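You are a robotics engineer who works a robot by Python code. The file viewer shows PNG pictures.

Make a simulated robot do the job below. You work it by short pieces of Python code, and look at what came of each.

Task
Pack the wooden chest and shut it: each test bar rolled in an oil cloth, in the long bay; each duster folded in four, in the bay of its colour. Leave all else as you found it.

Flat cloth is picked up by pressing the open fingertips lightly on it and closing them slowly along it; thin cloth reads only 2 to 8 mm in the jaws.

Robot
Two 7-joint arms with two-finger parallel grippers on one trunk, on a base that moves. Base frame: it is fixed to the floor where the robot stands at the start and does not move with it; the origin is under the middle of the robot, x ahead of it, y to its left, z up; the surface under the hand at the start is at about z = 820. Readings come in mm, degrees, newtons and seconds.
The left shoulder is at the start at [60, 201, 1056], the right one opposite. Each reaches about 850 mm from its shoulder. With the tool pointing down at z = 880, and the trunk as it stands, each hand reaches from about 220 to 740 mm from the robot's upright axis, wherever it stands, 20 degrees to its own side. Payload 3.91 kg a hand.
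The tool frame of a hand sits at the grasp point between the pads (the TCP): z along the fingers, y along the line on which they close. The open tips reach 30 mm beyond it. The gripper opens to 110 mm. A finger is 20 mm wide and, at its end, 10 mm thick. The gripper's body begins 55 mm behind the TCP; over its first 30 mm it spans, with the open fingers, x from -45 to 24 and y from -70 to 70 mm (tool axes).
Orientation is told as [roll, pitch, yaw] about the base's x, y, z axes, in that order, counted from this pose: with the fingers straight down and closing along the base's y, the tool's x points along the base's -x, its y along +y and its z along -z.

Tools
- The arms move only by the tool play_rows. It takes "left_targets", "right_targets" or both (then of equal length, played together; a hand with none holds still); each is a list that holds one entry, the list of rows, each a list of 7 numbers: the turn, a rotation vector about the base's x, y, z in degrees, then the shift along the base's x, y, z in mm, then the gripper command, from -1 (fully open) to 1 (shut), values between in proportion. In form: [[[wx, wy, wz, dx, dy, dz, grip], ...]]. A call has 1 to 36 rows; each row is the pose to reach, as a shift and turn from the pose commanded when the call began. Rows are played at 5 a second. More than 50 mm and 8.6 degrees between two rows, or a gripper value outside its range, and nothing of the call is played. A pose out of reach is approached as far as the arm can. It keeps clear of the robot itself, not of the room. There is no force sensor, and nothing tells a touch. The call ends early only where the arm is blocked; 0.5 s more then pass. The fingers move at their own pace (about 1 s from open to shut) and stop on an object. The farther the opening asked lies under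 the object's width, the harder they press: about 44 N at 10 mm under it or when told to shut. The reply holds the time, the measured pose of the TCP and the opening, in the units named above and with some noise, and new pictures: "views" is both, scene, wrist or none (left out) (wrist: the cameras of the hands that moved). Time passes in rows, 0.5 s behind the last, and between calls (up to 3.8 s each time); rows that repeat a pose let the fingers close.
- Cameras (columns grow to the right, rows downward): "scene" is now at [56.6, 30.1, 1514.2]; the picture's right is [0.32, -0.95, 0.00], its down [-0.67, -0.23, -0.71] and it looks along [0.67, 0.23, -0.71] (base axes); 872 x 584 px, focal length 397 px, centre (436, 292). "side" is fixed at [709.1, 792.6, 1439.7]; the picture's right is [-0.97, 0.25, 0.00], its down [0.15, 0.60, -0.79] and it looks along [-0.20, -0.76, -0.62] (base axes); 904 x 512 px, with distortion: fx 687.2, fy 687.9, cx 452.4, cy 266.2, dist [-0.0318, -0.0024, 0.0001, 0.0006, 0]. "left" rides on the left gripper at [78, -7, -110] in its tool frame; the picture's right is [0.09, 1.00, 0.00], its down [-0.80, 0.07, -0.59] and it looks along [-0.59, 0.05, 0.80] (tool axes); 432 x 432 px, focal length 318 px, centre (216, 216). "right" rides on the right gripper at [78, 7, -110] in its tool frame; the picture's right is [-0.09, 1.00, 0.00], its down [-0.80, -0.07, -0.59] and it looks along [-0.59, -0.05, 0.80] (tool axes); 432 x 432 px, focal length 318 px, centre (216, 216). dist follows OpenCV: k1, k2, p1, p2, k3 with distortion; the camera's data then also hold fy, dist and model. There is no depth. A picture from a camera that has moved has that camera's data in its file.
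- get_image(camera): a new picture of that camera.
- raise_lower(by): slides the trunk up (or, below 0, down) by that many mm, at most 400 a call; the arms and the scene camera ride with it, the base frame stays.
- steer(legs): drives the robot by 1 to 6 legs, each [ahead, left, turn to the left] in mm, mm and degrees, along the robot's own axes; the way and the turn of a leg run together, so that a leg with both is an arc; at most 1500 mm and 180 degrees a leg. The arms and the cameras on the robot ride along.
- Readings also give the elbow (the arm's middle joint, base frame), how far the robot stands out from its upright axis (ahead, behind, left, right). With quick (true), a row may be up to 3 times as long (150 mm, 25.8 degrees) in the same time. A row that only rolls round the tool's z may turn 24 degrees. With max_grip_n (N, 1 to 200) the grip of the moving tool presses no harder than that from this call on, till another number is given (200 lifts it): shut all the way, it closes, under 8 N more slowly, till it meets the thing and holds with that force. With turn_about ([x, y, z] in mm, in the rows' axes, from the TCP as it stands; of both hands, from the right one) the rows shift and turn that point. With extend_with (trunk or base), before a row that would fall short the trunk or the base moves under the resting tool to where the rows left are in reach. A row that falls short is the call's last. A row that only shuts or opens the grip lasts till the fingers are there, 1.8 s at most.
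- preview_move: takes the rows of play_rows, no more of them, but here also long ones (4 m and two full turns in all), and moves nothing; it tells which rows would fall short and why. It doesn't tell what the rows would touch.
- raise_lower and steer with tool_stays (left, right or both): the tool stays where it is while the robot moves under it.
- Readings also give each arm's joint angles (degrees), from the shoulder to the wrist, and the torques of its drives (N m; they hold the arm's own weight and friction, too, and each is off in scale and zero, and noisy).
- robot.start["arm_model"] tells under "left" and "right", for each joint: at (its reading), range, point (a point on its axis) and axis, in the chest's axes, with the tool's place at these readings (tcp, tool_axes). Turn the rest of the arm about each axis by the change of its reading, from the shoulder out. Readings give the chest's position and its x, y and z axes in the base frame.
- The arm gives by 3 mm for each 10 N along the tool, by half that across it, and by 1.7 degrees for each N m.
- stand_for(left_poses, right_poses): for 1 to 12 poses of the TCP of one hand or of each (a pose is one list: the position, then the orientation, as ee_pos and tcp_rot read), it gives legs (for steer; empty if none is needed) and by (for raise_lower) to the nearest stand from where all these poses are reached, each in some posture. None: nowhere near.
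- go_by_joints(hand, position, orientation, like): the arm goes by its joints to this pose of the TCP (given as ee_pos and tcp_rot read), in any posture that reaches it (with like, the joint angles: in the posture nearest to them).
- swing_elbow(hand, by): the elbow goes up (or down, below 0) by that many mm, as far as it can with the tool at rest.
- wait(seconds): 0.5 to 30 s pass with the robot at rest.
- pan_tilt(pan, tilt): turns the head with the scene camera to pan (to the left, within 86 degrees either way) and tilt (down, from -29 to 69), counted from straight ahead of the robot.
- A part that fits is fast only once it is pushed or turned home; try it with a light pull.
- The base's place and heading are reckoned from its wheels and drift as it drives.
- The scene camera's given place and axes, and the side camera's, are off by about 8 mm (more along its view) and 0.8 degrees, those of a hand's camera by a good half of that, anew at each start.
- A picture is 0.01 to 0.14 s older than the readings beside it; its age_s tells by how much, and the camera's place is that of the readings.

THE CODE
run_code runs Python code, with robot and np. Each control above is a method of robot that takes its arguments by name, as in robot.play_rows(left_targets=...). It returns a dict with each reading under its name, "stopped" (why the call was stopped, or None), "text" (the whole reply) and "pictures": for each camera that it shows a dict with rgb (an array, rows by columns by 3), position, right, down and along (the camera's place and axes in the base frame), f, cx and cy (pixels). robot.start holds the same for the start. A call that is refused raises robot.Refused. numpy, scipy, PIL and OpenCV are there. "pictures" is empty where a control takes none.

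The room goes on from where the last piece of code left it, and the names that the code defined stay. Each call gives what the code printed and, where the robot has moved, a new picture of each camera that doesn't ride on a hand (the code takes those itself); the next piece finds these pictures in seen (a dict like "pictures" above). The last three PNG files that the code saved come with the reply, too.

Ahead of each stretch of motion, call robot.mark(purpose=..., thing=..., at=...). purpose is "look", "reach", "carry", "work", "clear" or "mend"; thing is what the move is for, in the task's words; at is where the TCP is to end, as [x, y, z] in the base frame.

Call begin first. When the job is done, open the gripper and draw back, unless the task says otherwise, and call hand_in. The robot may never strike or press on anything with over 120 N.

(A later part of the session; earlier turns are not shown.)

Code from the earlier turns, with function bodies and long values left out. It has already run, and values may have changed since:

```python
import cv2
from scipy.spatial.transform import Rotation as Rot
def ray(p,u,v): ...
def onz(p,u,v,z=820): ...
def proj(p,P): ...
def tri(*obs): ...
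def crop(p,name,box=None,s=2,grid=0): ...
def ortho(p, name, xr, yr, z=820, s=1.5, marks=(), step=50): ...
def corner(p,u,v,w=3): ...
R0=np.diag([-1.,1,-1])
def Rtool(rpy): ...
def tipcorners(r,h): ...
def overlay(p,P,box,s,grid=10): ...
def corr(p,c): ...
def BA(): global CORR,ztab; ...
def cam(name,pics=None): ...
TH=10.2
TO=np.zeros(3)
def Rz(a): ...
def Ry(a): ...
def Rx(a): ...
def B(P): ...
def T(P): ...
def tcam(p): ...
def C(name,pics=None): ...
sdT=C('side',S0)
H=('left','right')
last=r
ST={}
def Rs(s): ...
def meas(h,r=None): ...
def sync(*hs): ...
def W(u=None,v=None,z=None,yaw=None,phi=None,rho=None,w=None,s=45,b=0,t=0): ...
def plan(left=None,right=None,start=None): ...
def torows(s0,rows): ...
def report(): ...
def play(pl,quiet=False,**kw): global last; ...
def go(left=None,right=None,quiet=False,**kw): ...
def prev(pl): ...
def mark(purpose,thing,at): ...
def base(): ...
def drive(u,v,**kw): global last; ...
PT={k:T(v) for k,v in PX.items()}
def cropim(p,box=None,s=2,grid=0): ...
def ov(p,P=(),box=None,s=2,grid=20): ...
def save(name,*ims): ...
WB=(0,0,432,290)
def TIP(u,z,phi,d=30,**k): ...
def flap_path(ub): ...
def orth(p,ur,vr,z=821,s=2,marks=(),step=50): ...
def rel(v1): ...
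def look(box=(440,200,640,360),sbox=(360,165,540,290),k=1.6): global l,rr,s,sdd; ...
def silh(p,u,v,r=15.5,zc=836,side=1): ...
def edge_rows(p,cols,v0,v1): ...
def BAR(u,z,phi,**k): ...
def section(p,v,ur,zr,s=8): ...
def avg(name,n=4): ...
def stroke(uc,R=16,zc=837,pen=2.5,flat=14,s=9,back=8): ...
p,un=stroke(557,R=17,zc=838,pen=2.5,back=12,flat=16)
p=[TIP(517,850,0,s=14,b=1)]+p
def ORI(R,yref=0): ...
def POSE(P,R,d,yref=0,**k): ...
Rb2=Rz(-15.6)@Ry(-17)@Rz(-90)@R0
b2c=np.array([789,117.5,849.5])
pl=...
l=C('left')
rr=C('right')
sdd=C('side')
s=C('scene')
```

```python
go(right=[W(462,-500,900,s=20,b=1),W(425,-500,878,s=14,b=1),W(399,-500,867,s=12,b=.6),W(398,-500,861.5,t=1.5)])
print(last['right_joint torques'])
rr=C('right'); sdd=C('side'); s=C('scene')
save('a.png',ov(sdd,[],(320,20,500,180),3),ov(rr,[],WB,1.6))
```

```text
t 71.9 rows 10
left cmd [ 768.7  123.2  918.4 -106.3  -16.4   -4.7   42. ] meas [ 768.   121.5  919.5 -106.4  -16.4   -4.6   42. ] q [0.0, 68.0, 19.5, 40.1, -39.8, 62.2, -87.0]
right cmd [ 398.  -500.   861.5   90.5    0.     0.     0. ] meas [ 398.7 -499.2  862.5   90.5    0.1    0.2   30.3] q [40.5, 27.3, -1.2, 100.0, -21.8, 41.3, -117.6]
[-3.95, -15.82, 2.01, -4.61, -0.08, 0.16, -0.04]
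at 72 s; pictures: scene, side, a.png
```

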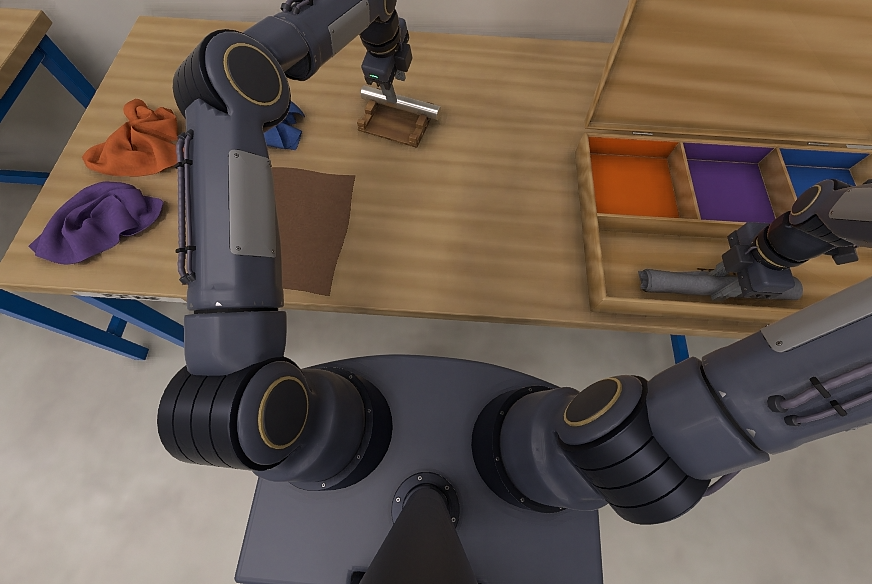

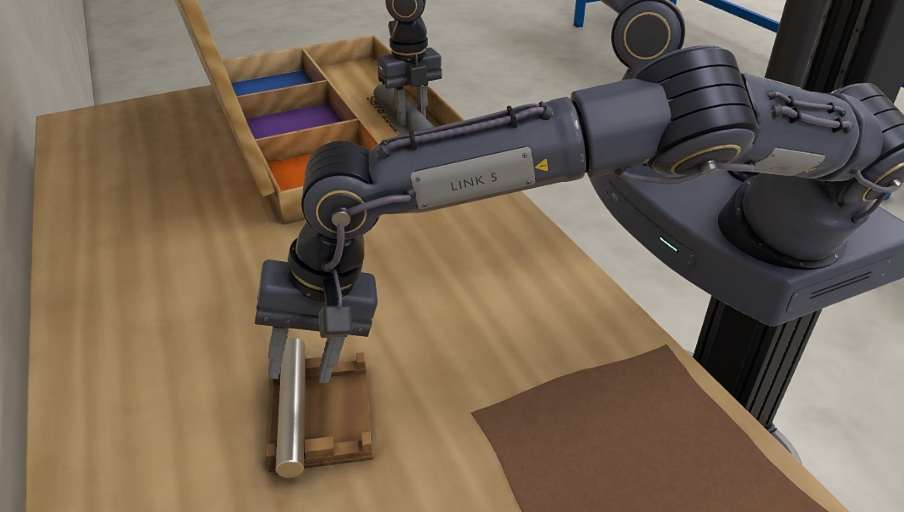

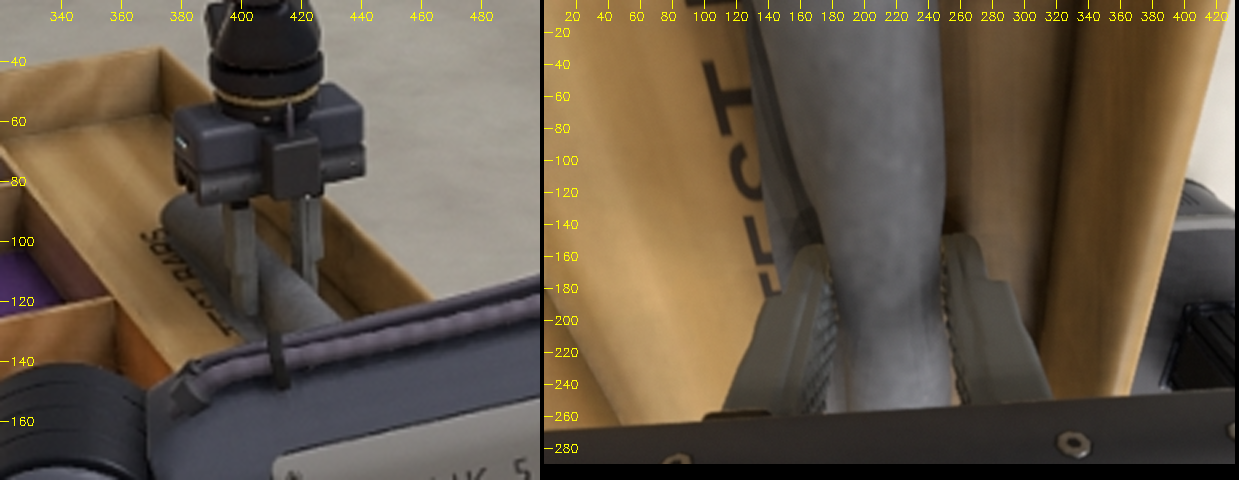

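```python
mark('clear','rolled test bar',[398,-500,950])
go(right=[W(z=860.5,t=1),W(w=46,t=1),W(t=1),W(z=945,s=22)],left=[W(),W(),W(),POSE(b2c+[0,-.5,0],Rb2,22,-90,s=14)],quiet=True)
mark('reach','test bar',ST['left'])
go(left=[W(w=0,t=1)],quiet=True)
print(meas('left')); assert 22<last['left_width']<32
mark('carry','test bar',[436,327,858])
go(left=[W(z=915,u=775,s=22,b=1),W(436,327,905,-90,0,0,b=.8),W(z=857.5,s=14)],right=[W(),W(400,-120,960),W()])
l=C('left'); sdd=C('side'); s=C('scene')
save('a.png',ov(l,[],WB,1.6),ov(sdd,[],(320,20,500,180),3))
print(last['left_joint torques'])
```

```text
[ 783.4  117.9  872.  -106.1  -16.3   -4.6   27.4]
t 79.4 rows 15
left cmd [436.  327.  857.5 -90.    0.    0.    0. ] meas [435.4 324.8 859.4 -90.2  -0.1  -0.   27.4] q [28.9, 28.0, 10.8, 114.2, -40.8, 38.3, -76.7]
right cmd [ 400.  -120.   960.    90.5    0.     0.    46. ] meas [ 402.  -117.8  961.2   90.5    0.2    0.2   46.4] q [-8.4, 22.8, 16.5, 118.5, -31.2, 52.6, -45.0]
[-4.12, -15.11, 2.54, -3.64, -0.22, 0.07, 0.12]
at 79 s; pictures: scene, side, a.png
```

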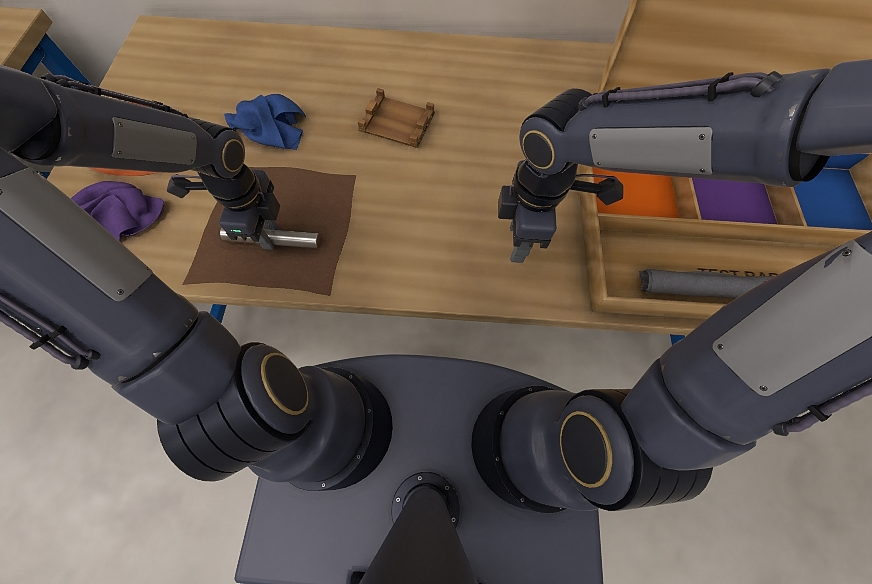

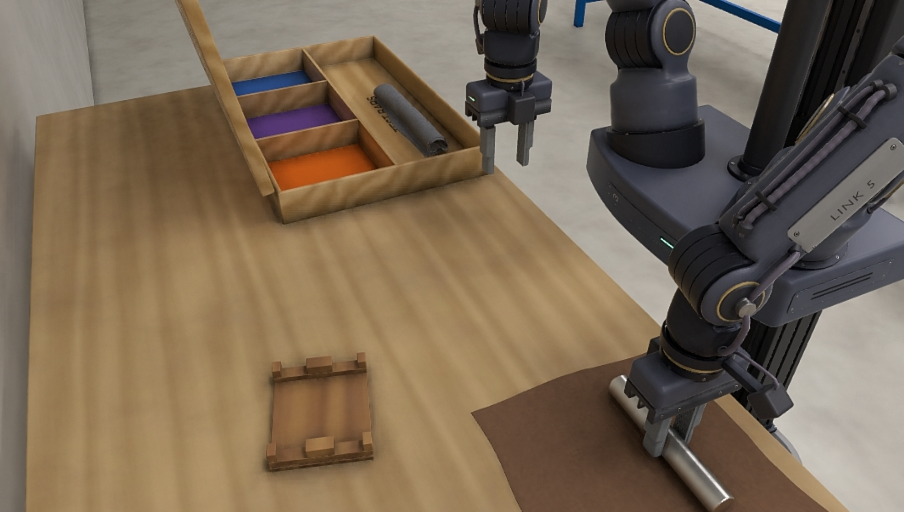

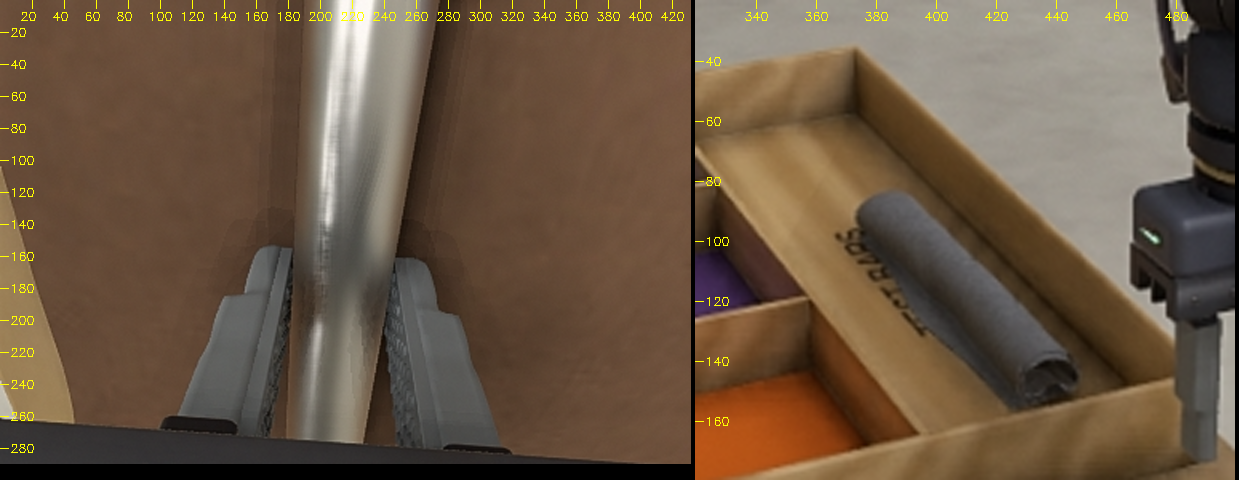

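```python
SIDE=dict(sdT)
def C(name,pics=None):
    if name=='side':
        p=pics[name] if pics is not None else robot.get_image(camera=name)['pictures'][name]
        q=dict(SIDE); q['rgb']=p['rgb']; return q
    return tcam(cam(name,pics))
mark('clear','test bar',[360,436,900])
go(left=[W(z=856.5,t=1),W(w=36,t=1),W(t=1),W(z=897,s=22,b=1),W(358,436,900,w=34)],quiet=True)
mark('reach','oil cloth',[358,220,850])
drive(40,200,tool_stays='left')
report()
s=C('scene',last['pictures'])
save('a.png',ov(s,list(PT.values()),(150,40,750,340),2.4))
```

```text
stopped None base [ 45.2 192.7   0.2]
left cmd [360.6 432.2 904.1 -89.9  -0.1  -0.2  34. ] meas [360.6 432.2 904.1 -89.9  -0.1  -0.2  34.3] q [21.2, 16.2, 19.8, 132.2, -42.1, 39.6, -57.4]
right cmd [403.6  84.6 960.   91.1   0.1   0.1  46. ] meas [403.6  84.6 960.   91.1   0.1   0.1  46.4] q [-8.3, 22.8, 16.4, 118.5, -31.2, 52.6, -45.1]
at 87 s; pictures: scene, side, a.png
```

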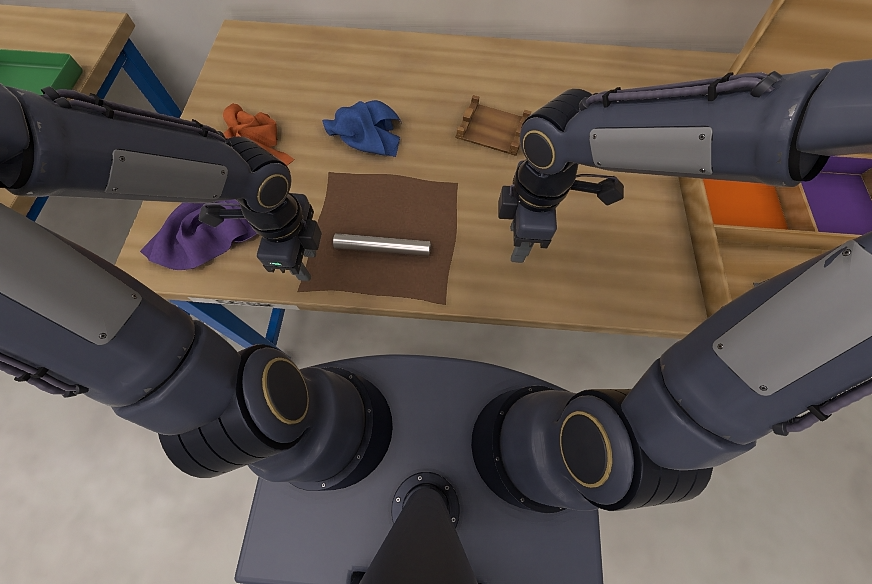

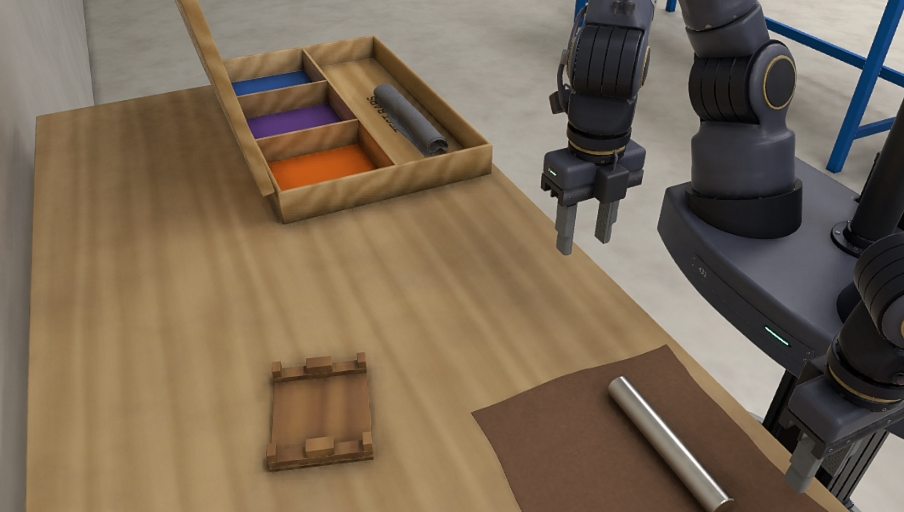

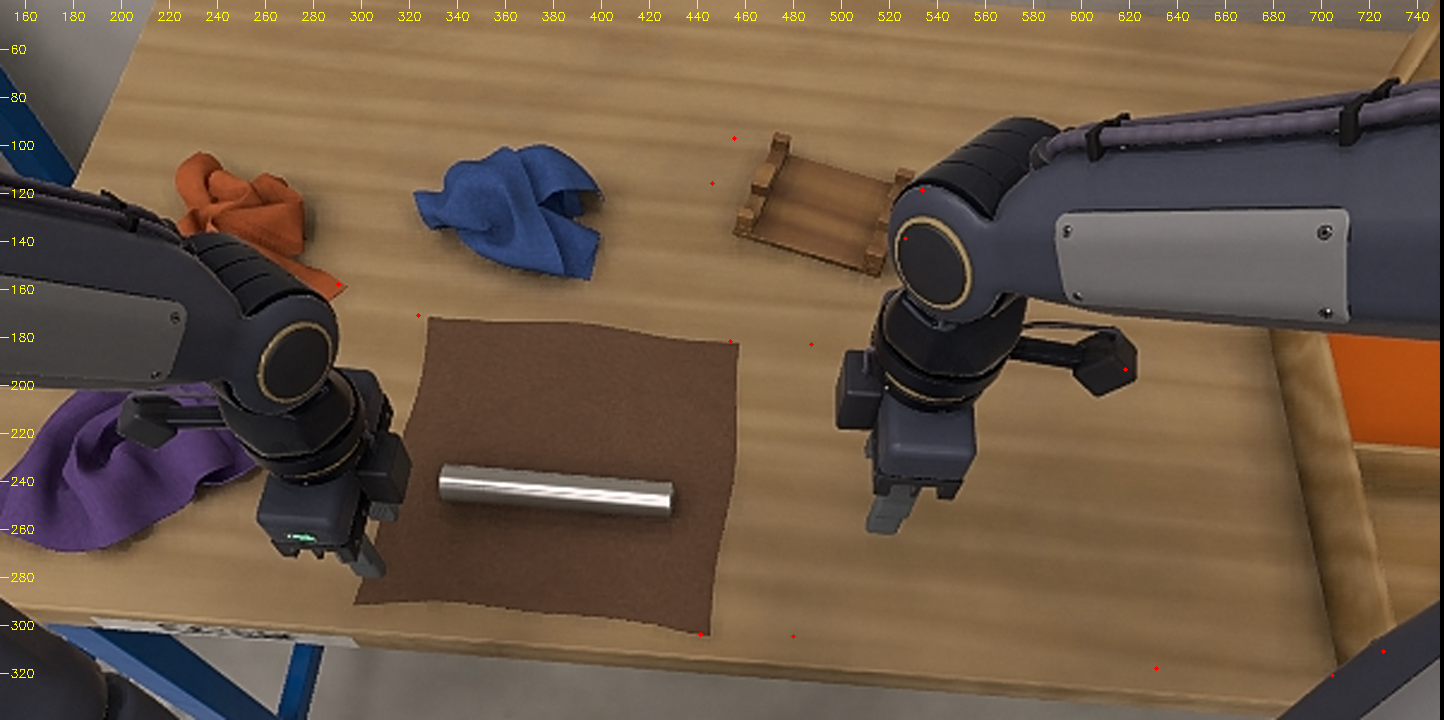

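```python
def reg(obs,true,rot=True):
    global TH,TO
    o=np.array(obs)[:,:2];t=np.array(true)[:,:2];oc,tc=o.mean(0),t.mean(0)
    a=np.degrees(np.arctan2(np.sum((t-tc)[:,0]*(o-oc)[:,1]-(t-tc)[:,1]*(o-oc)[:,0]),np.sum((t-tc)*(o-oc)))) if rot else 0.
    Bo=B([*oc,0]); old={h:(B(ST[h][:3]),Rz(TH)@Rs(ST[h])) for h in H}
    TH+=a; TO=Bo-Rz(TH)@np.array([*tc,0])
    for h in H:
        ST[h][:3]=T(old[h][0]); o_=ORI(Rz(-TH)@old[h][1],ST[h][3]); ST[h][3:6]=o_['yaw'],o_['phi'],o_['rho']
    res=(o-oc)@Rz(a)[:2,:2]+tc-t
    print('shift',oc-tc,'rot %.2f'%a,'res',np.abs(res).max().round(1),'base',base())
ob=[onz(s,*corner(s,*uv,4),821) for uv in((327.5,171.5),(457,182.5),(445,304))]
reg(ob,[PT['bFL'],PT['bFR'],PT['bNR']])
s=C('scene')
print('NL',onz(s,*corner(s,297,291,4),821),'bar',onz(s,333,240,836),onz(s,429.5,247.5,836))
print('hem',[onz(s,c,v,821) for c,v in edge_rows(s,[312,340,370,400,432],283,308)])
LM={'tabFL':onz(s,*corner(s,224.5,20,4),820),'rackNL':onz(s,455.5,136.5,821),'rackNR':onz(s,516.5,154.5,821)}
print(LM)
save('a.png',orth(s,(280,900),(50,850),821,1.5))
```

```text
shift [-0.7 -8.1] rot -0.13 res 0.4 base [ 46.2 199.7   0.3]
NL [332.4 467.6 821. ] bar [435.9 417.5 836. ] [437.2 236.5 836. ]
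hem [array([336.6, 440.4, 821. ]), array([341.5, 390.3, 821. ]), array([338.8, 335.3, 821. ]), array([339.8, 281. , 821. ]), array([333.8, 222.5, 821. ])]
{'tabFL': array([1056.4,  815.4,  820. ]), 'rackNL': array([727.2, 205.9, 821. ]), 'rackNR': array([690.4,  72.3, 821. ])}
at 87 s; pictures: o.png, a.png
```

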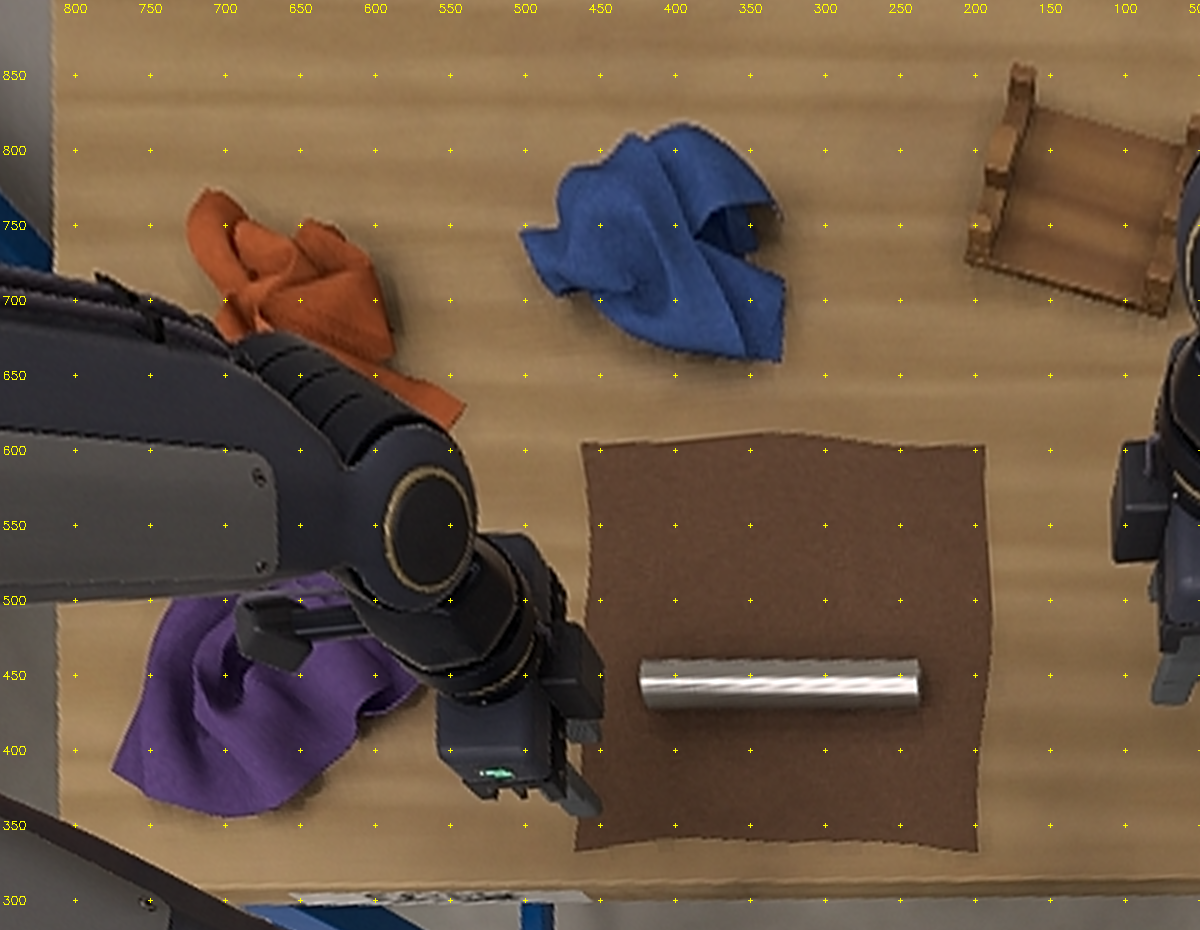

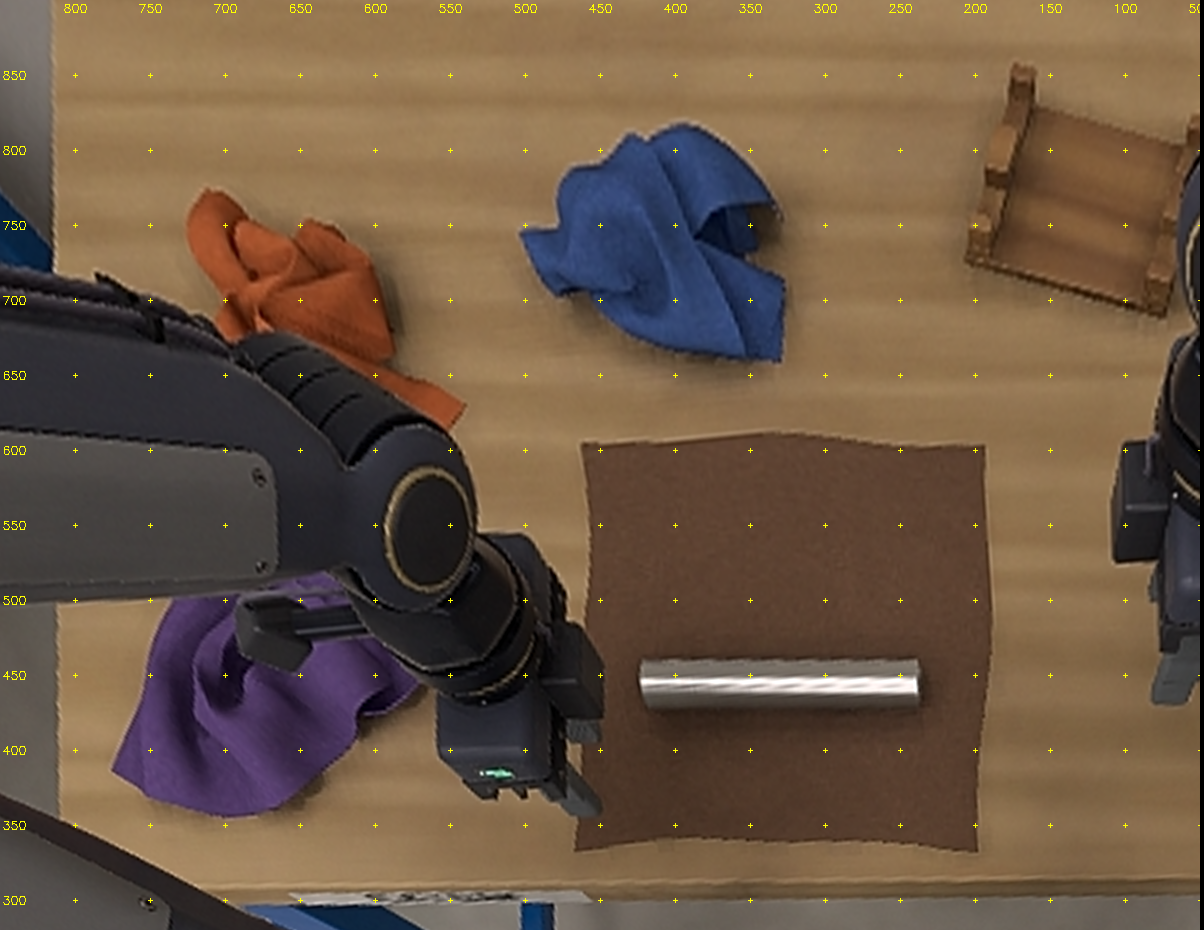

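```python
def orth(p,ur,vr,z=821,s=2,marks=(),step=50):
    im=ortho(p,None,ur,vr,z,s); 
    for x in range(int(np.ceil(ur[0]/step))*step,int(ur[1]),step):
        r=int((ur[1]-x)*s); cv2.putText(im,str(x),(2,r+4),0,0.4,(255,255,0),1)
        for y in range(int(np.ceil(vr[0]/step))*step,int(vr[1]),step):
            cv2.drawMarker(im,(int((vr[1]-y)*s),r),(255,255,0),cv2.MARKER_CROSS,5,1)
    for y in range(int(np.ceil(vr[0]/step))*step,int(vr[1]),step):
        cv2.putText(im,str(y),(int((vr[1]-y)*s)-12,12),0,0.4,(255,255,0),1)
    for m in marks: cv2.circle(im,(int((vr[1]-m[1])*s),int((ur[1]-m[0])*s)),4,(0,255,0),1)
    return im
mark('reach','oil cloth',[358,440,849])
pl=plan(left=[W(358.5,440,880,-90,0,0,w=34,b=.7),W(z=855,s=14),W(z=849,t=2)],
   right=[W(356,218,880,90,0,0,w=34,b=.7),W(z=855,s=14),W(z=849,t=2)])
play(pl)
l=C('left'); rr=C('right')
save('a.png',ov(l,[],WB,1.3),ov(rr,[],WB,1.3))
fp=flap_path(436.5)
prev(plan(left=fp,right=fp))
```

```text
t 88.6 rows 8
left cmd [358.5 440.  849.  -90.    0.    0.   34. ] meas [358.3 439.4 850.8 -89.9  -0.1  -0.2  34.4] q [18.0, 26.1, 12.0, 133.7, -56.8, 30.3, -45.0]
right cmd [356. 218. 849.  90.   0.   0.  34.] meas [355.5 219.  851.5  90.1  -0.   -0.1  33.8] q [-30.8, 47.9, 9.8, 118.6, -43.3, 34.8, -11.5]
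every row is in reach
at 89 s; pictures: scene, side, a.png
```

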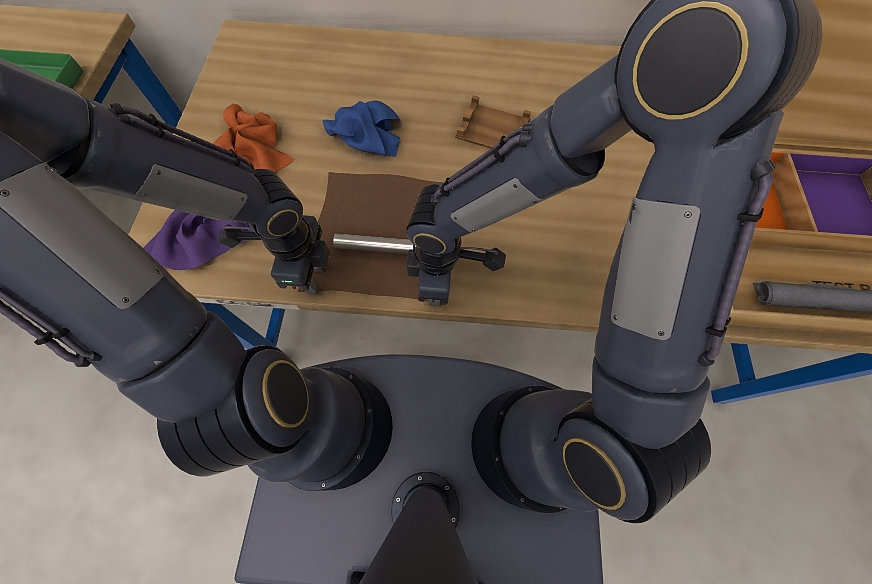

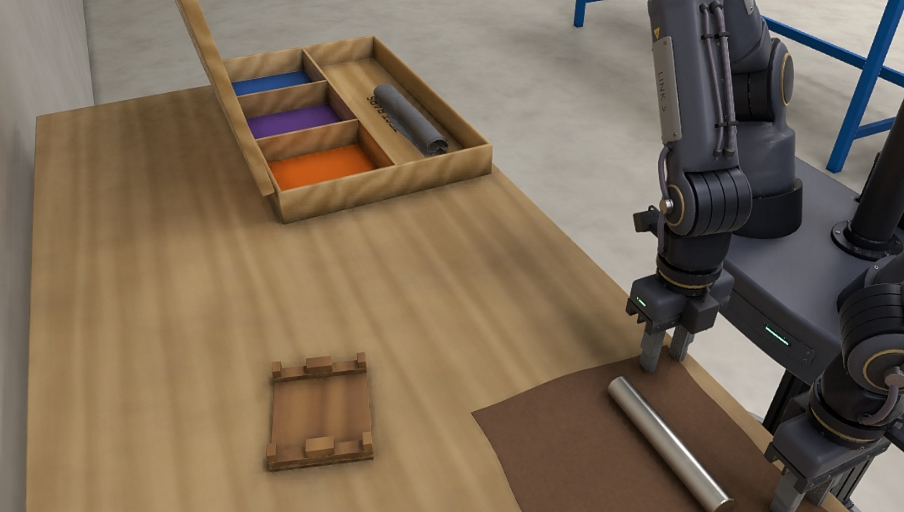

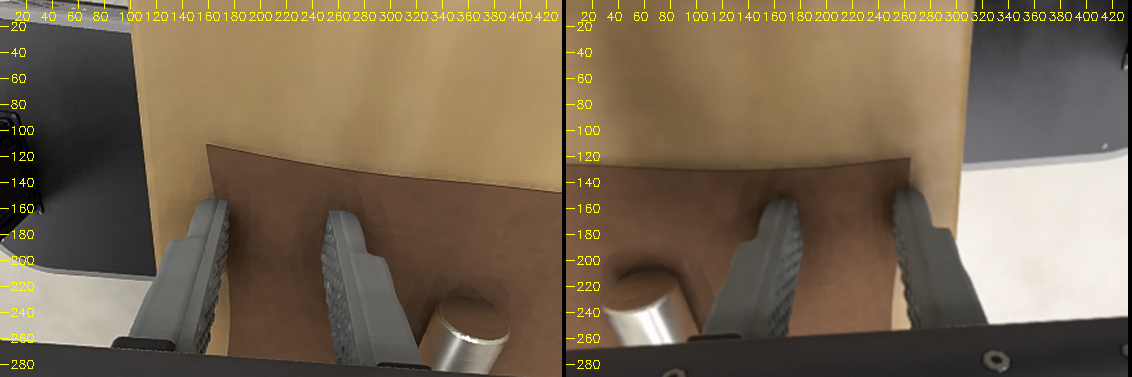

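```python
mark('work','oil cloth',[473,440,871])
go(left=[W(373.5,z=848.5,w=0,t=7),W(t=2)],right=[W(371,z=848.5,w=0,t=7),W(t=2)])
assert last['left_width']>2.5 and last['right_width']>2.5
fp=flap_path(436.5)+[TIP(452,847,52,s=10)]
go(left=fp,right=fp)
mark('clear','oil cloth',[432,397,900])
def rel(v1): return [W(w=28,t=1),TIP(480,862,50,s=16,b=.8),TIP(468,884,22,b=1),TIP(436,872,-8,v=v1,w=48)]
go(left=rel(397),right=rel(257))
def look(box=(440,200,640,360),sbox=(360,165,540,290),k=1.4):
    global l,rr,sdd,s
    l=C('left'); rr=C('right'); sdd=C('side'); s=C('scene')
    save('a.png',ov(l,[],WB,k),ov(rr,[],WB,k))
    save('b.png',ov(sdd,[],box,560/(box[2]-box[0])),ov(s,[],sbox,640/(sbox[2]-sbox[0])))
BB=((520,340,780,512),(290,160,470,290))
look(*BB)
```

```text
t 90.7 rows 9
left cmd [373.5 440.  848.5 -90.    0.    0.    0. ] meas [372.4 439.6 851.1 -89.9   0.3  -0.    7. ] q [18.2, 27.6, 13.0, 130.7, -54.6, 32.4, -47.2]
right cmd [371.  218.  848.5  90.    0.    0.    0. ] meas [369.  219.6 850.6  89.8  -0.1   0.5   2.1] q [-28.9, 48.4, 10.2, 116.5, -42.8, 35.8, -13.9]
Traceback (most recent call last):
  File "code35", line 3, in <module>
    assert last['left_width']>2.5 and last['right_width']>2.5
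           ^^^^^^^^^^^^^^^^^^^^^^^^^^^^^^^^^^^^^^^^^^^^^^^^^^
AssertionError
at 91 s; pictures: scene, side
```

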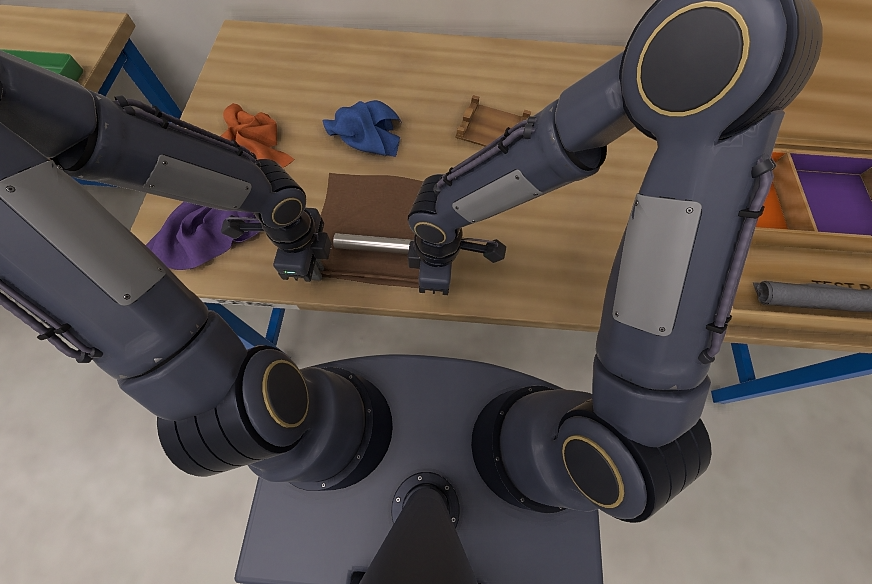

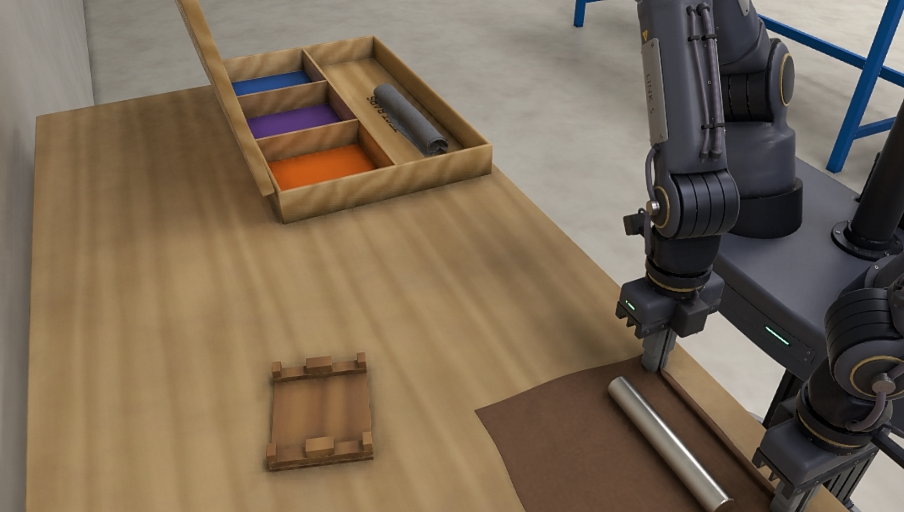

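```python
def look(box=(440,200,640,360),sbox=(360,165,540,290),k=1.4):
    global l,rr,sdd,s
    l=C('left'); rr=C('right'); sdd=C('side'); s=C('scene')
    save('a.png',ov(l,[],WB,k),ov(rr,[],WB,k))
    save('b.png',ov(sdd,[],box,560/(box[2]-box[0])),ov(s,[],sbox,640/(sbox[2]-sbox[0])))
BB=((520,340,780,512),(290,160,470,290))
l=C('left'); rr=C('right')
save('a.png',ov(l,[],(130,80,330,280),3),ov(rr,[],(110,80,310,280),3))
```

```text
at 91 s; pictures: a.png
```

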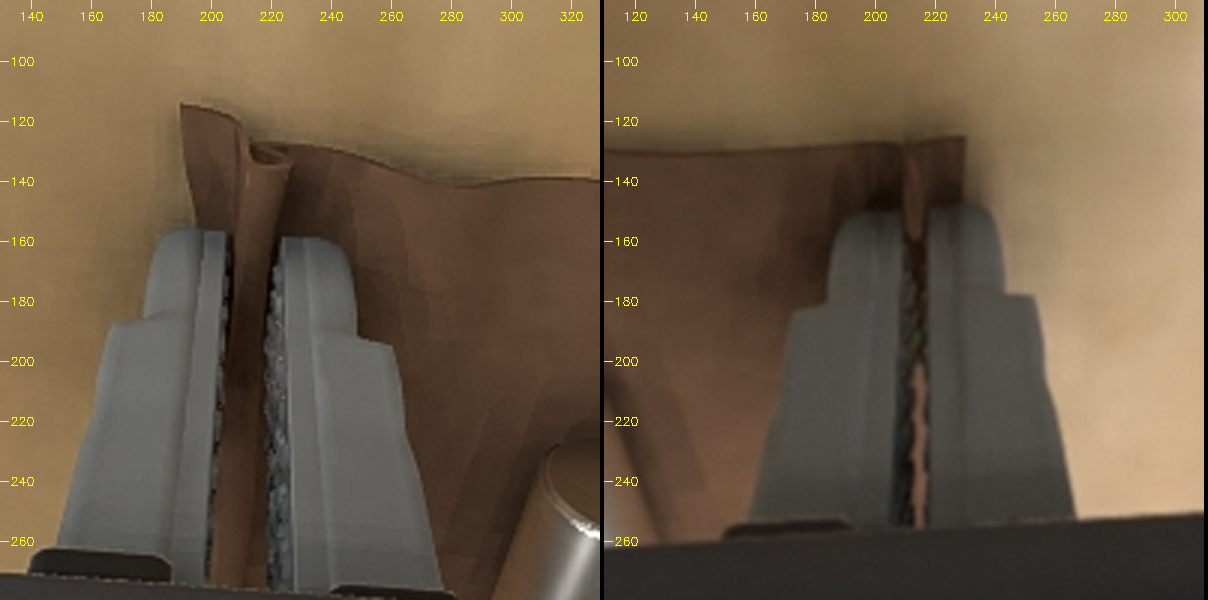

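```python
mark('work','oil cloth',[475,440,866])
fp=flap_path(436)
fp[-1]['b']=1
fp+=[TIP(451,847,52,s=10)]
go(left=fp,right=fp)
mark('clear','oil cloth',[432,397,900])
def rel(v1): return [W(w=28,t=1),TIP(480,862,50,s=16,b=.8),TIP(468,884,22,b=1),TIP(436,872,-8,v=v1,w=48)]
go(left=rel(397),right=rel(257))
look(*BB)
```

```text
t 93.3 rows 11
left cmd [474.6 440.  865.5 -90.   52.    0.    0. ] meas [474.9 439.4 866.1 -89.9  51.9  -0.2   6.2] q [14.3, 62.9, 15.6, 69.2, -26.7, 104.0, -73.2]
right cmd [474.6 218.  865.5  90.   52.    0.    0. ] meas [473.5 217.8 865.6  89.4  52.2   0.9   2.2] q [-8.8, 78.6, 22.0, 55.5, -13.5, 103.1, -51.3]
t 96.4 rows 11
left cmd [431.8 397.  901.7 -90.   -8.    0.   48. ] meas [433.  398.6 901.9 -90.   -8.3  -0.2  48.1] q [10.1, 24.9, 16.9, 124.7, -51.9, 35.9, -42.5]
right cmd [431.8 257.  901.7  90.   -8.    0.   48. ] meas [433.  256.6 901.1  89.7  -7.8  -0.   48.3] q [-32.1, 47.1, 10.9, 104.9, -42.6, 44.4, -15.9]
at 96 s; pictures: scene, side, a.png, b.png
```

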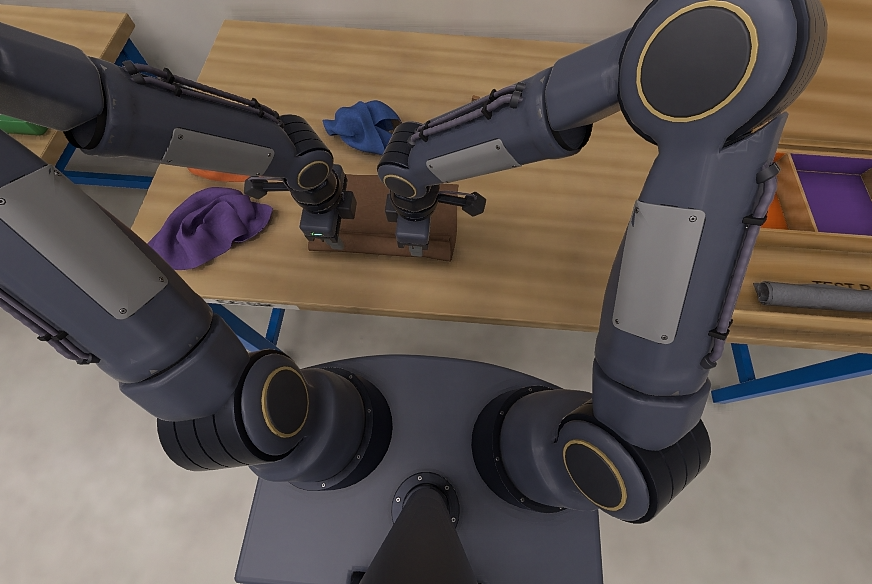

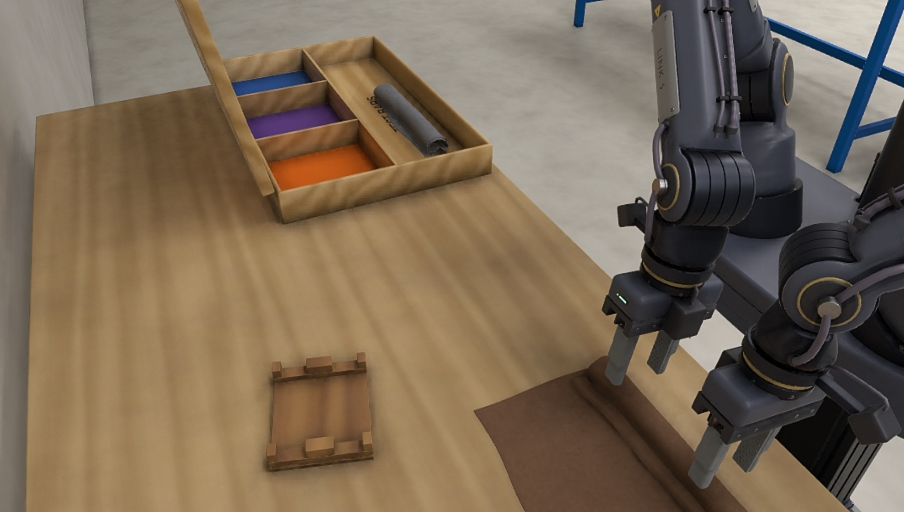

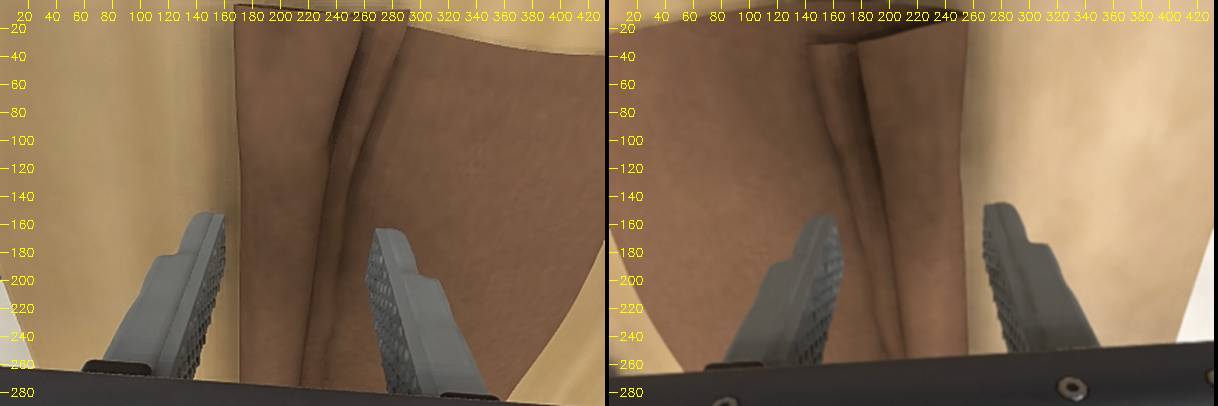

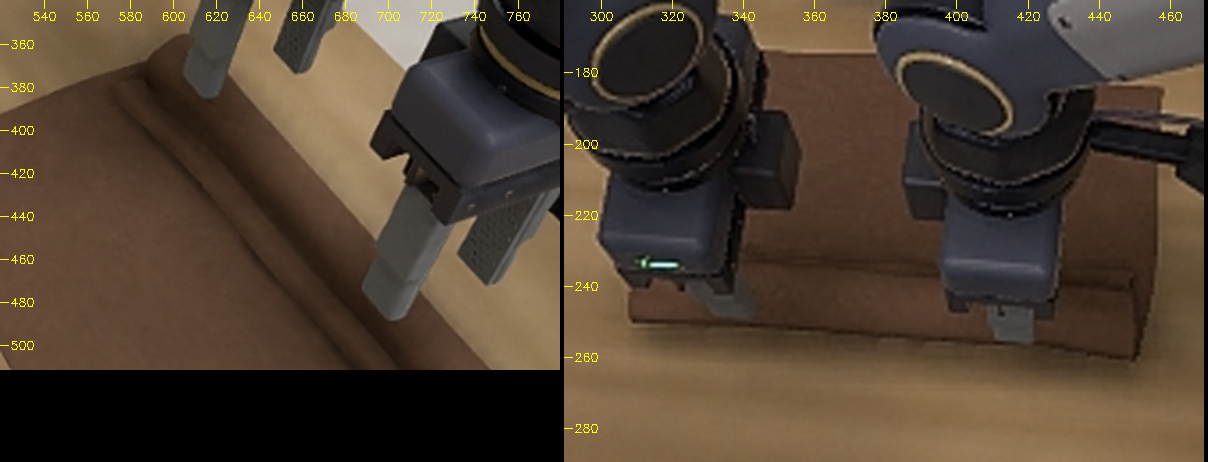

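```python
e=[silh(l,171,150,15,836,1),silh(l,230,150,15,836,-1),silh(rr,251,150,15,836,1),silh(rr,196,150,15,836,-1)]
print(e); ub=float(np.mean([a[0] for a in e])); print(ub)
assert abs(ub-436)<5
mark('reach','test bar in oil cloth',[ub-5,397,858])
p=[BAR(ub-2,853,-12,s=14,b=.6),BAR(ub,836,-12,w=44,s=10),W(w=0,t=1)]
go(left=p,right=p)
assert last['left_width']>27 and last['right_width']>27
mark('work','test bar in oil cloth',[ub+29,397,861])
p=[BAR(ub+14,854,16,s=10,b=1),BAR(ub+31,866,48,s=10,b=.6),BAR(ub+45,857,45,s=9,b=1),BAR(ub+54,841.5,25,s=9),BAR(ub+20,840.3,25,s=8)]
go(left=p,right=p)
look(*BB)
```

```text
[array([433.3, 393.8, 836. ]), array([436.6, 394.7, 836. ]), array([434.8, 263. , 836. ]), array([436.2, 262.2, 836. ])]
435.2437290014805
t 98.6 rows 5
left cmd [430.6 397.  858.  -90.  -12.    0.    0. ] meas [429.3 398.4 858.5 -90.  -11.9  -0.1  29.4] q [4.6, 30.5, 7.1, 128.5, -71.0, 24.8, -24.4]
right cmd [430.6 257.  858.   90.  -12.    0.    0. ] meas [431.1 256.8 857.4  90.1 -11.9   0.2  29.4] q [-37.0, 52.0, 4.0, 108.1, -51.0, 34.3, -6.1]
t 102.4 rows 17
left cmd [464.8 397.  860.7 -90.   25.    0.    0. ] meas [465.8 397.2 859.6 -90.2  25.   -0.2  29.5] q [13.2, 49.0, 20.0, 93.3, -33.0, 72.1, -62.5]
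right cmd [464.8 257.  860.7  90.   25.    0.    0. ] meas [466.7 257.  861.9  89.8  25.    0.2  29.4] q [-14.9, 66.9, 22.0, 75.4, -24.4, 74.5, -41.6]
at 103 s; pictures: scene, side, a.png, b.png
```

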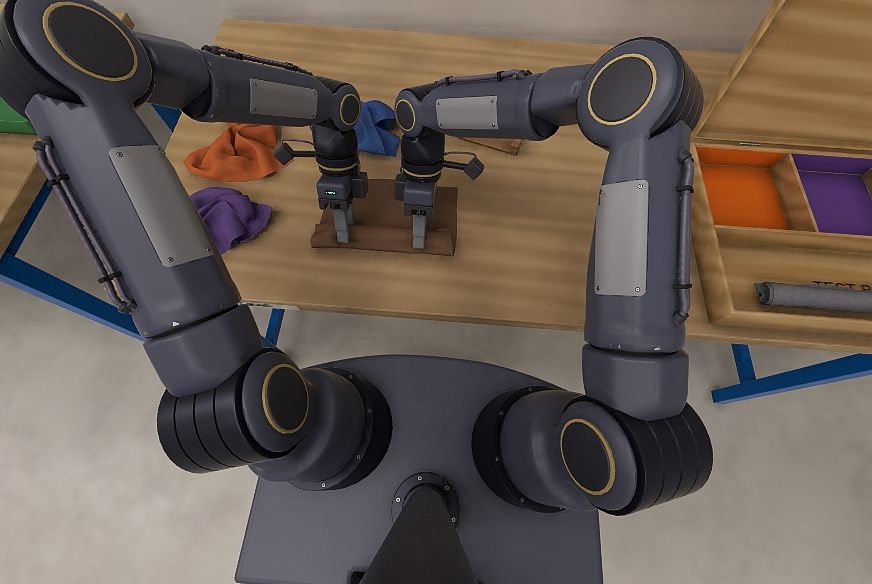

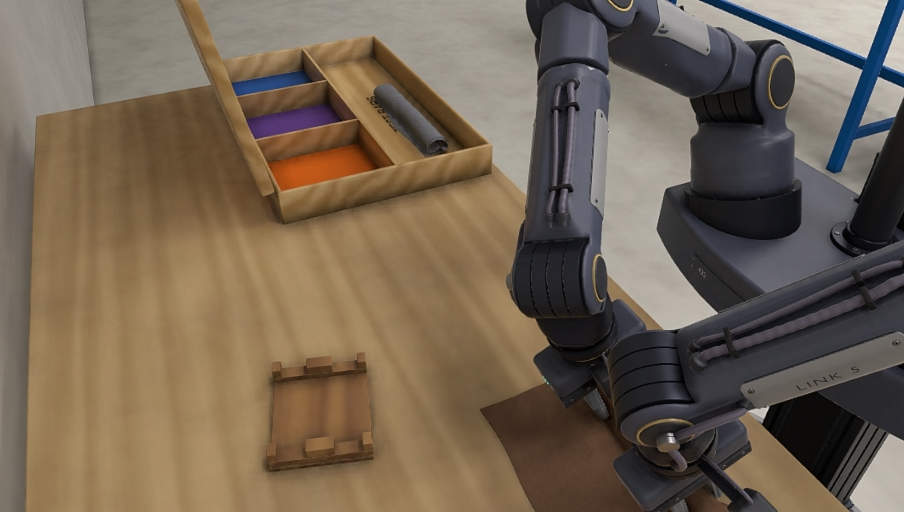

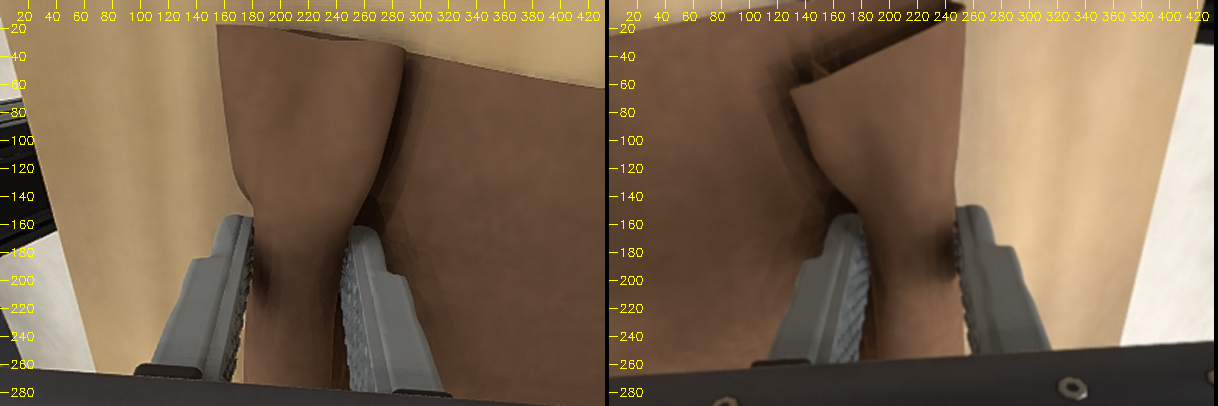

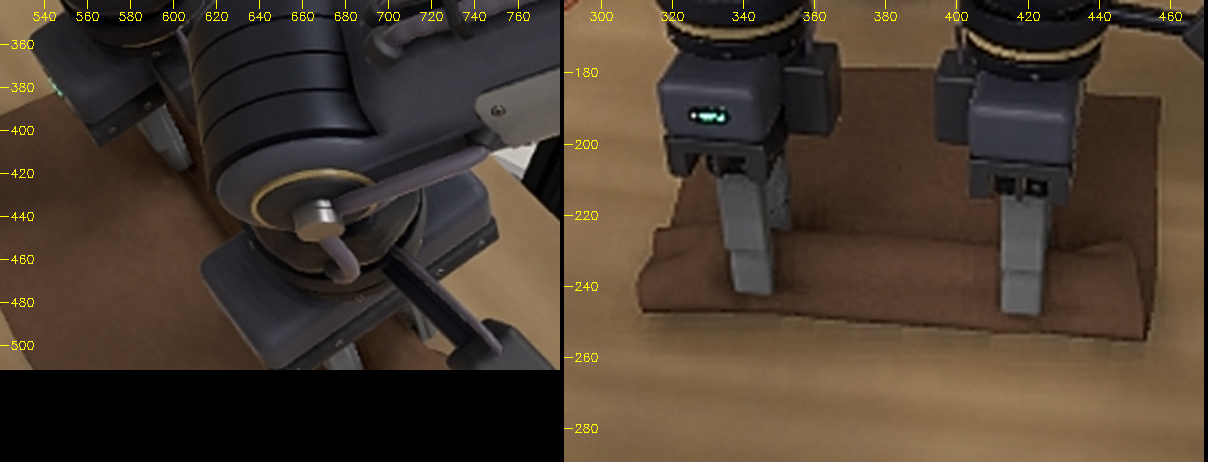

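```python
def br(im,g=.6): return (255*(im/255.)**g).astype(np.uint8)
save('a.png',br(ov(l,[],(140,0,330,290),3)),br(ov(rr,[],(90,0,280,290),3)))
```

```text
at 103 s; pictures: a.png
```

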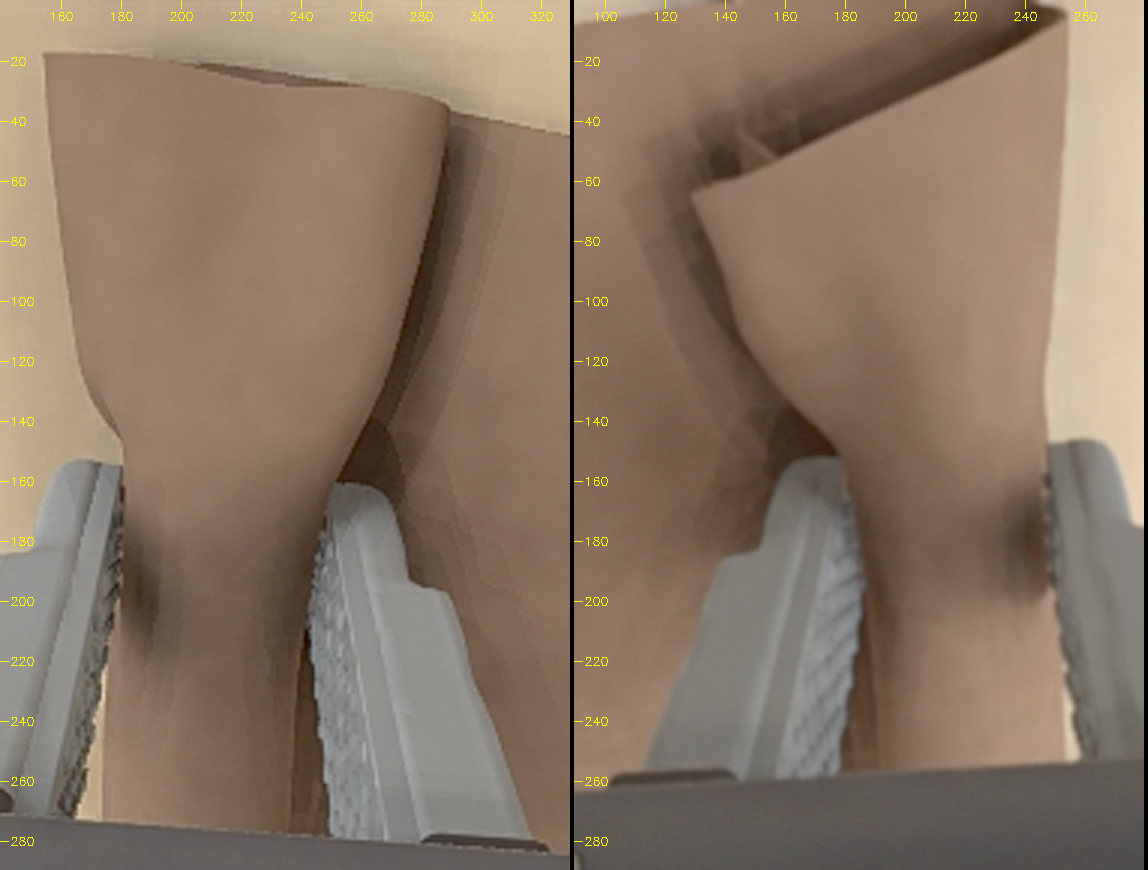

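```python
uc=ub+22
mark('work','test bar in oil cloth',[uc-32,397,882])
p=[BAR(uc,836.8,19,t=2),BAR(uc-1.5,838,18,w=39,t=2),W(t=1),TIP(uc+4,864,12,s=14,b=1),TIP(uc-16,868,0,w=20,s=16,b=1),TIP(uc-33,854,0,w=0,s=16)]
go(left=p,right=p)
look(*BB)
```

```text
t 105.2 rows 11
left cmd [424.2 397.  884.  -90.    0.    0.    0. ] meas [425.6 398.5 881.7 -90.1   0.2  -0.2   0.3] q [12.2, 29.6, 18.3, 120.6, -45.5, 42.5, -48.8]
right cmd [424.2 257.  884.   90.    0.    0.    0. ] meas [425.7 258.  883.8  89.9   0.1   0.2   0. ] q [-26.6, 51.0, 15.6, 101.5, -38.1, 48.4, -21.4]
at 105 s; pictures: scene, side, a.png, b.png
```

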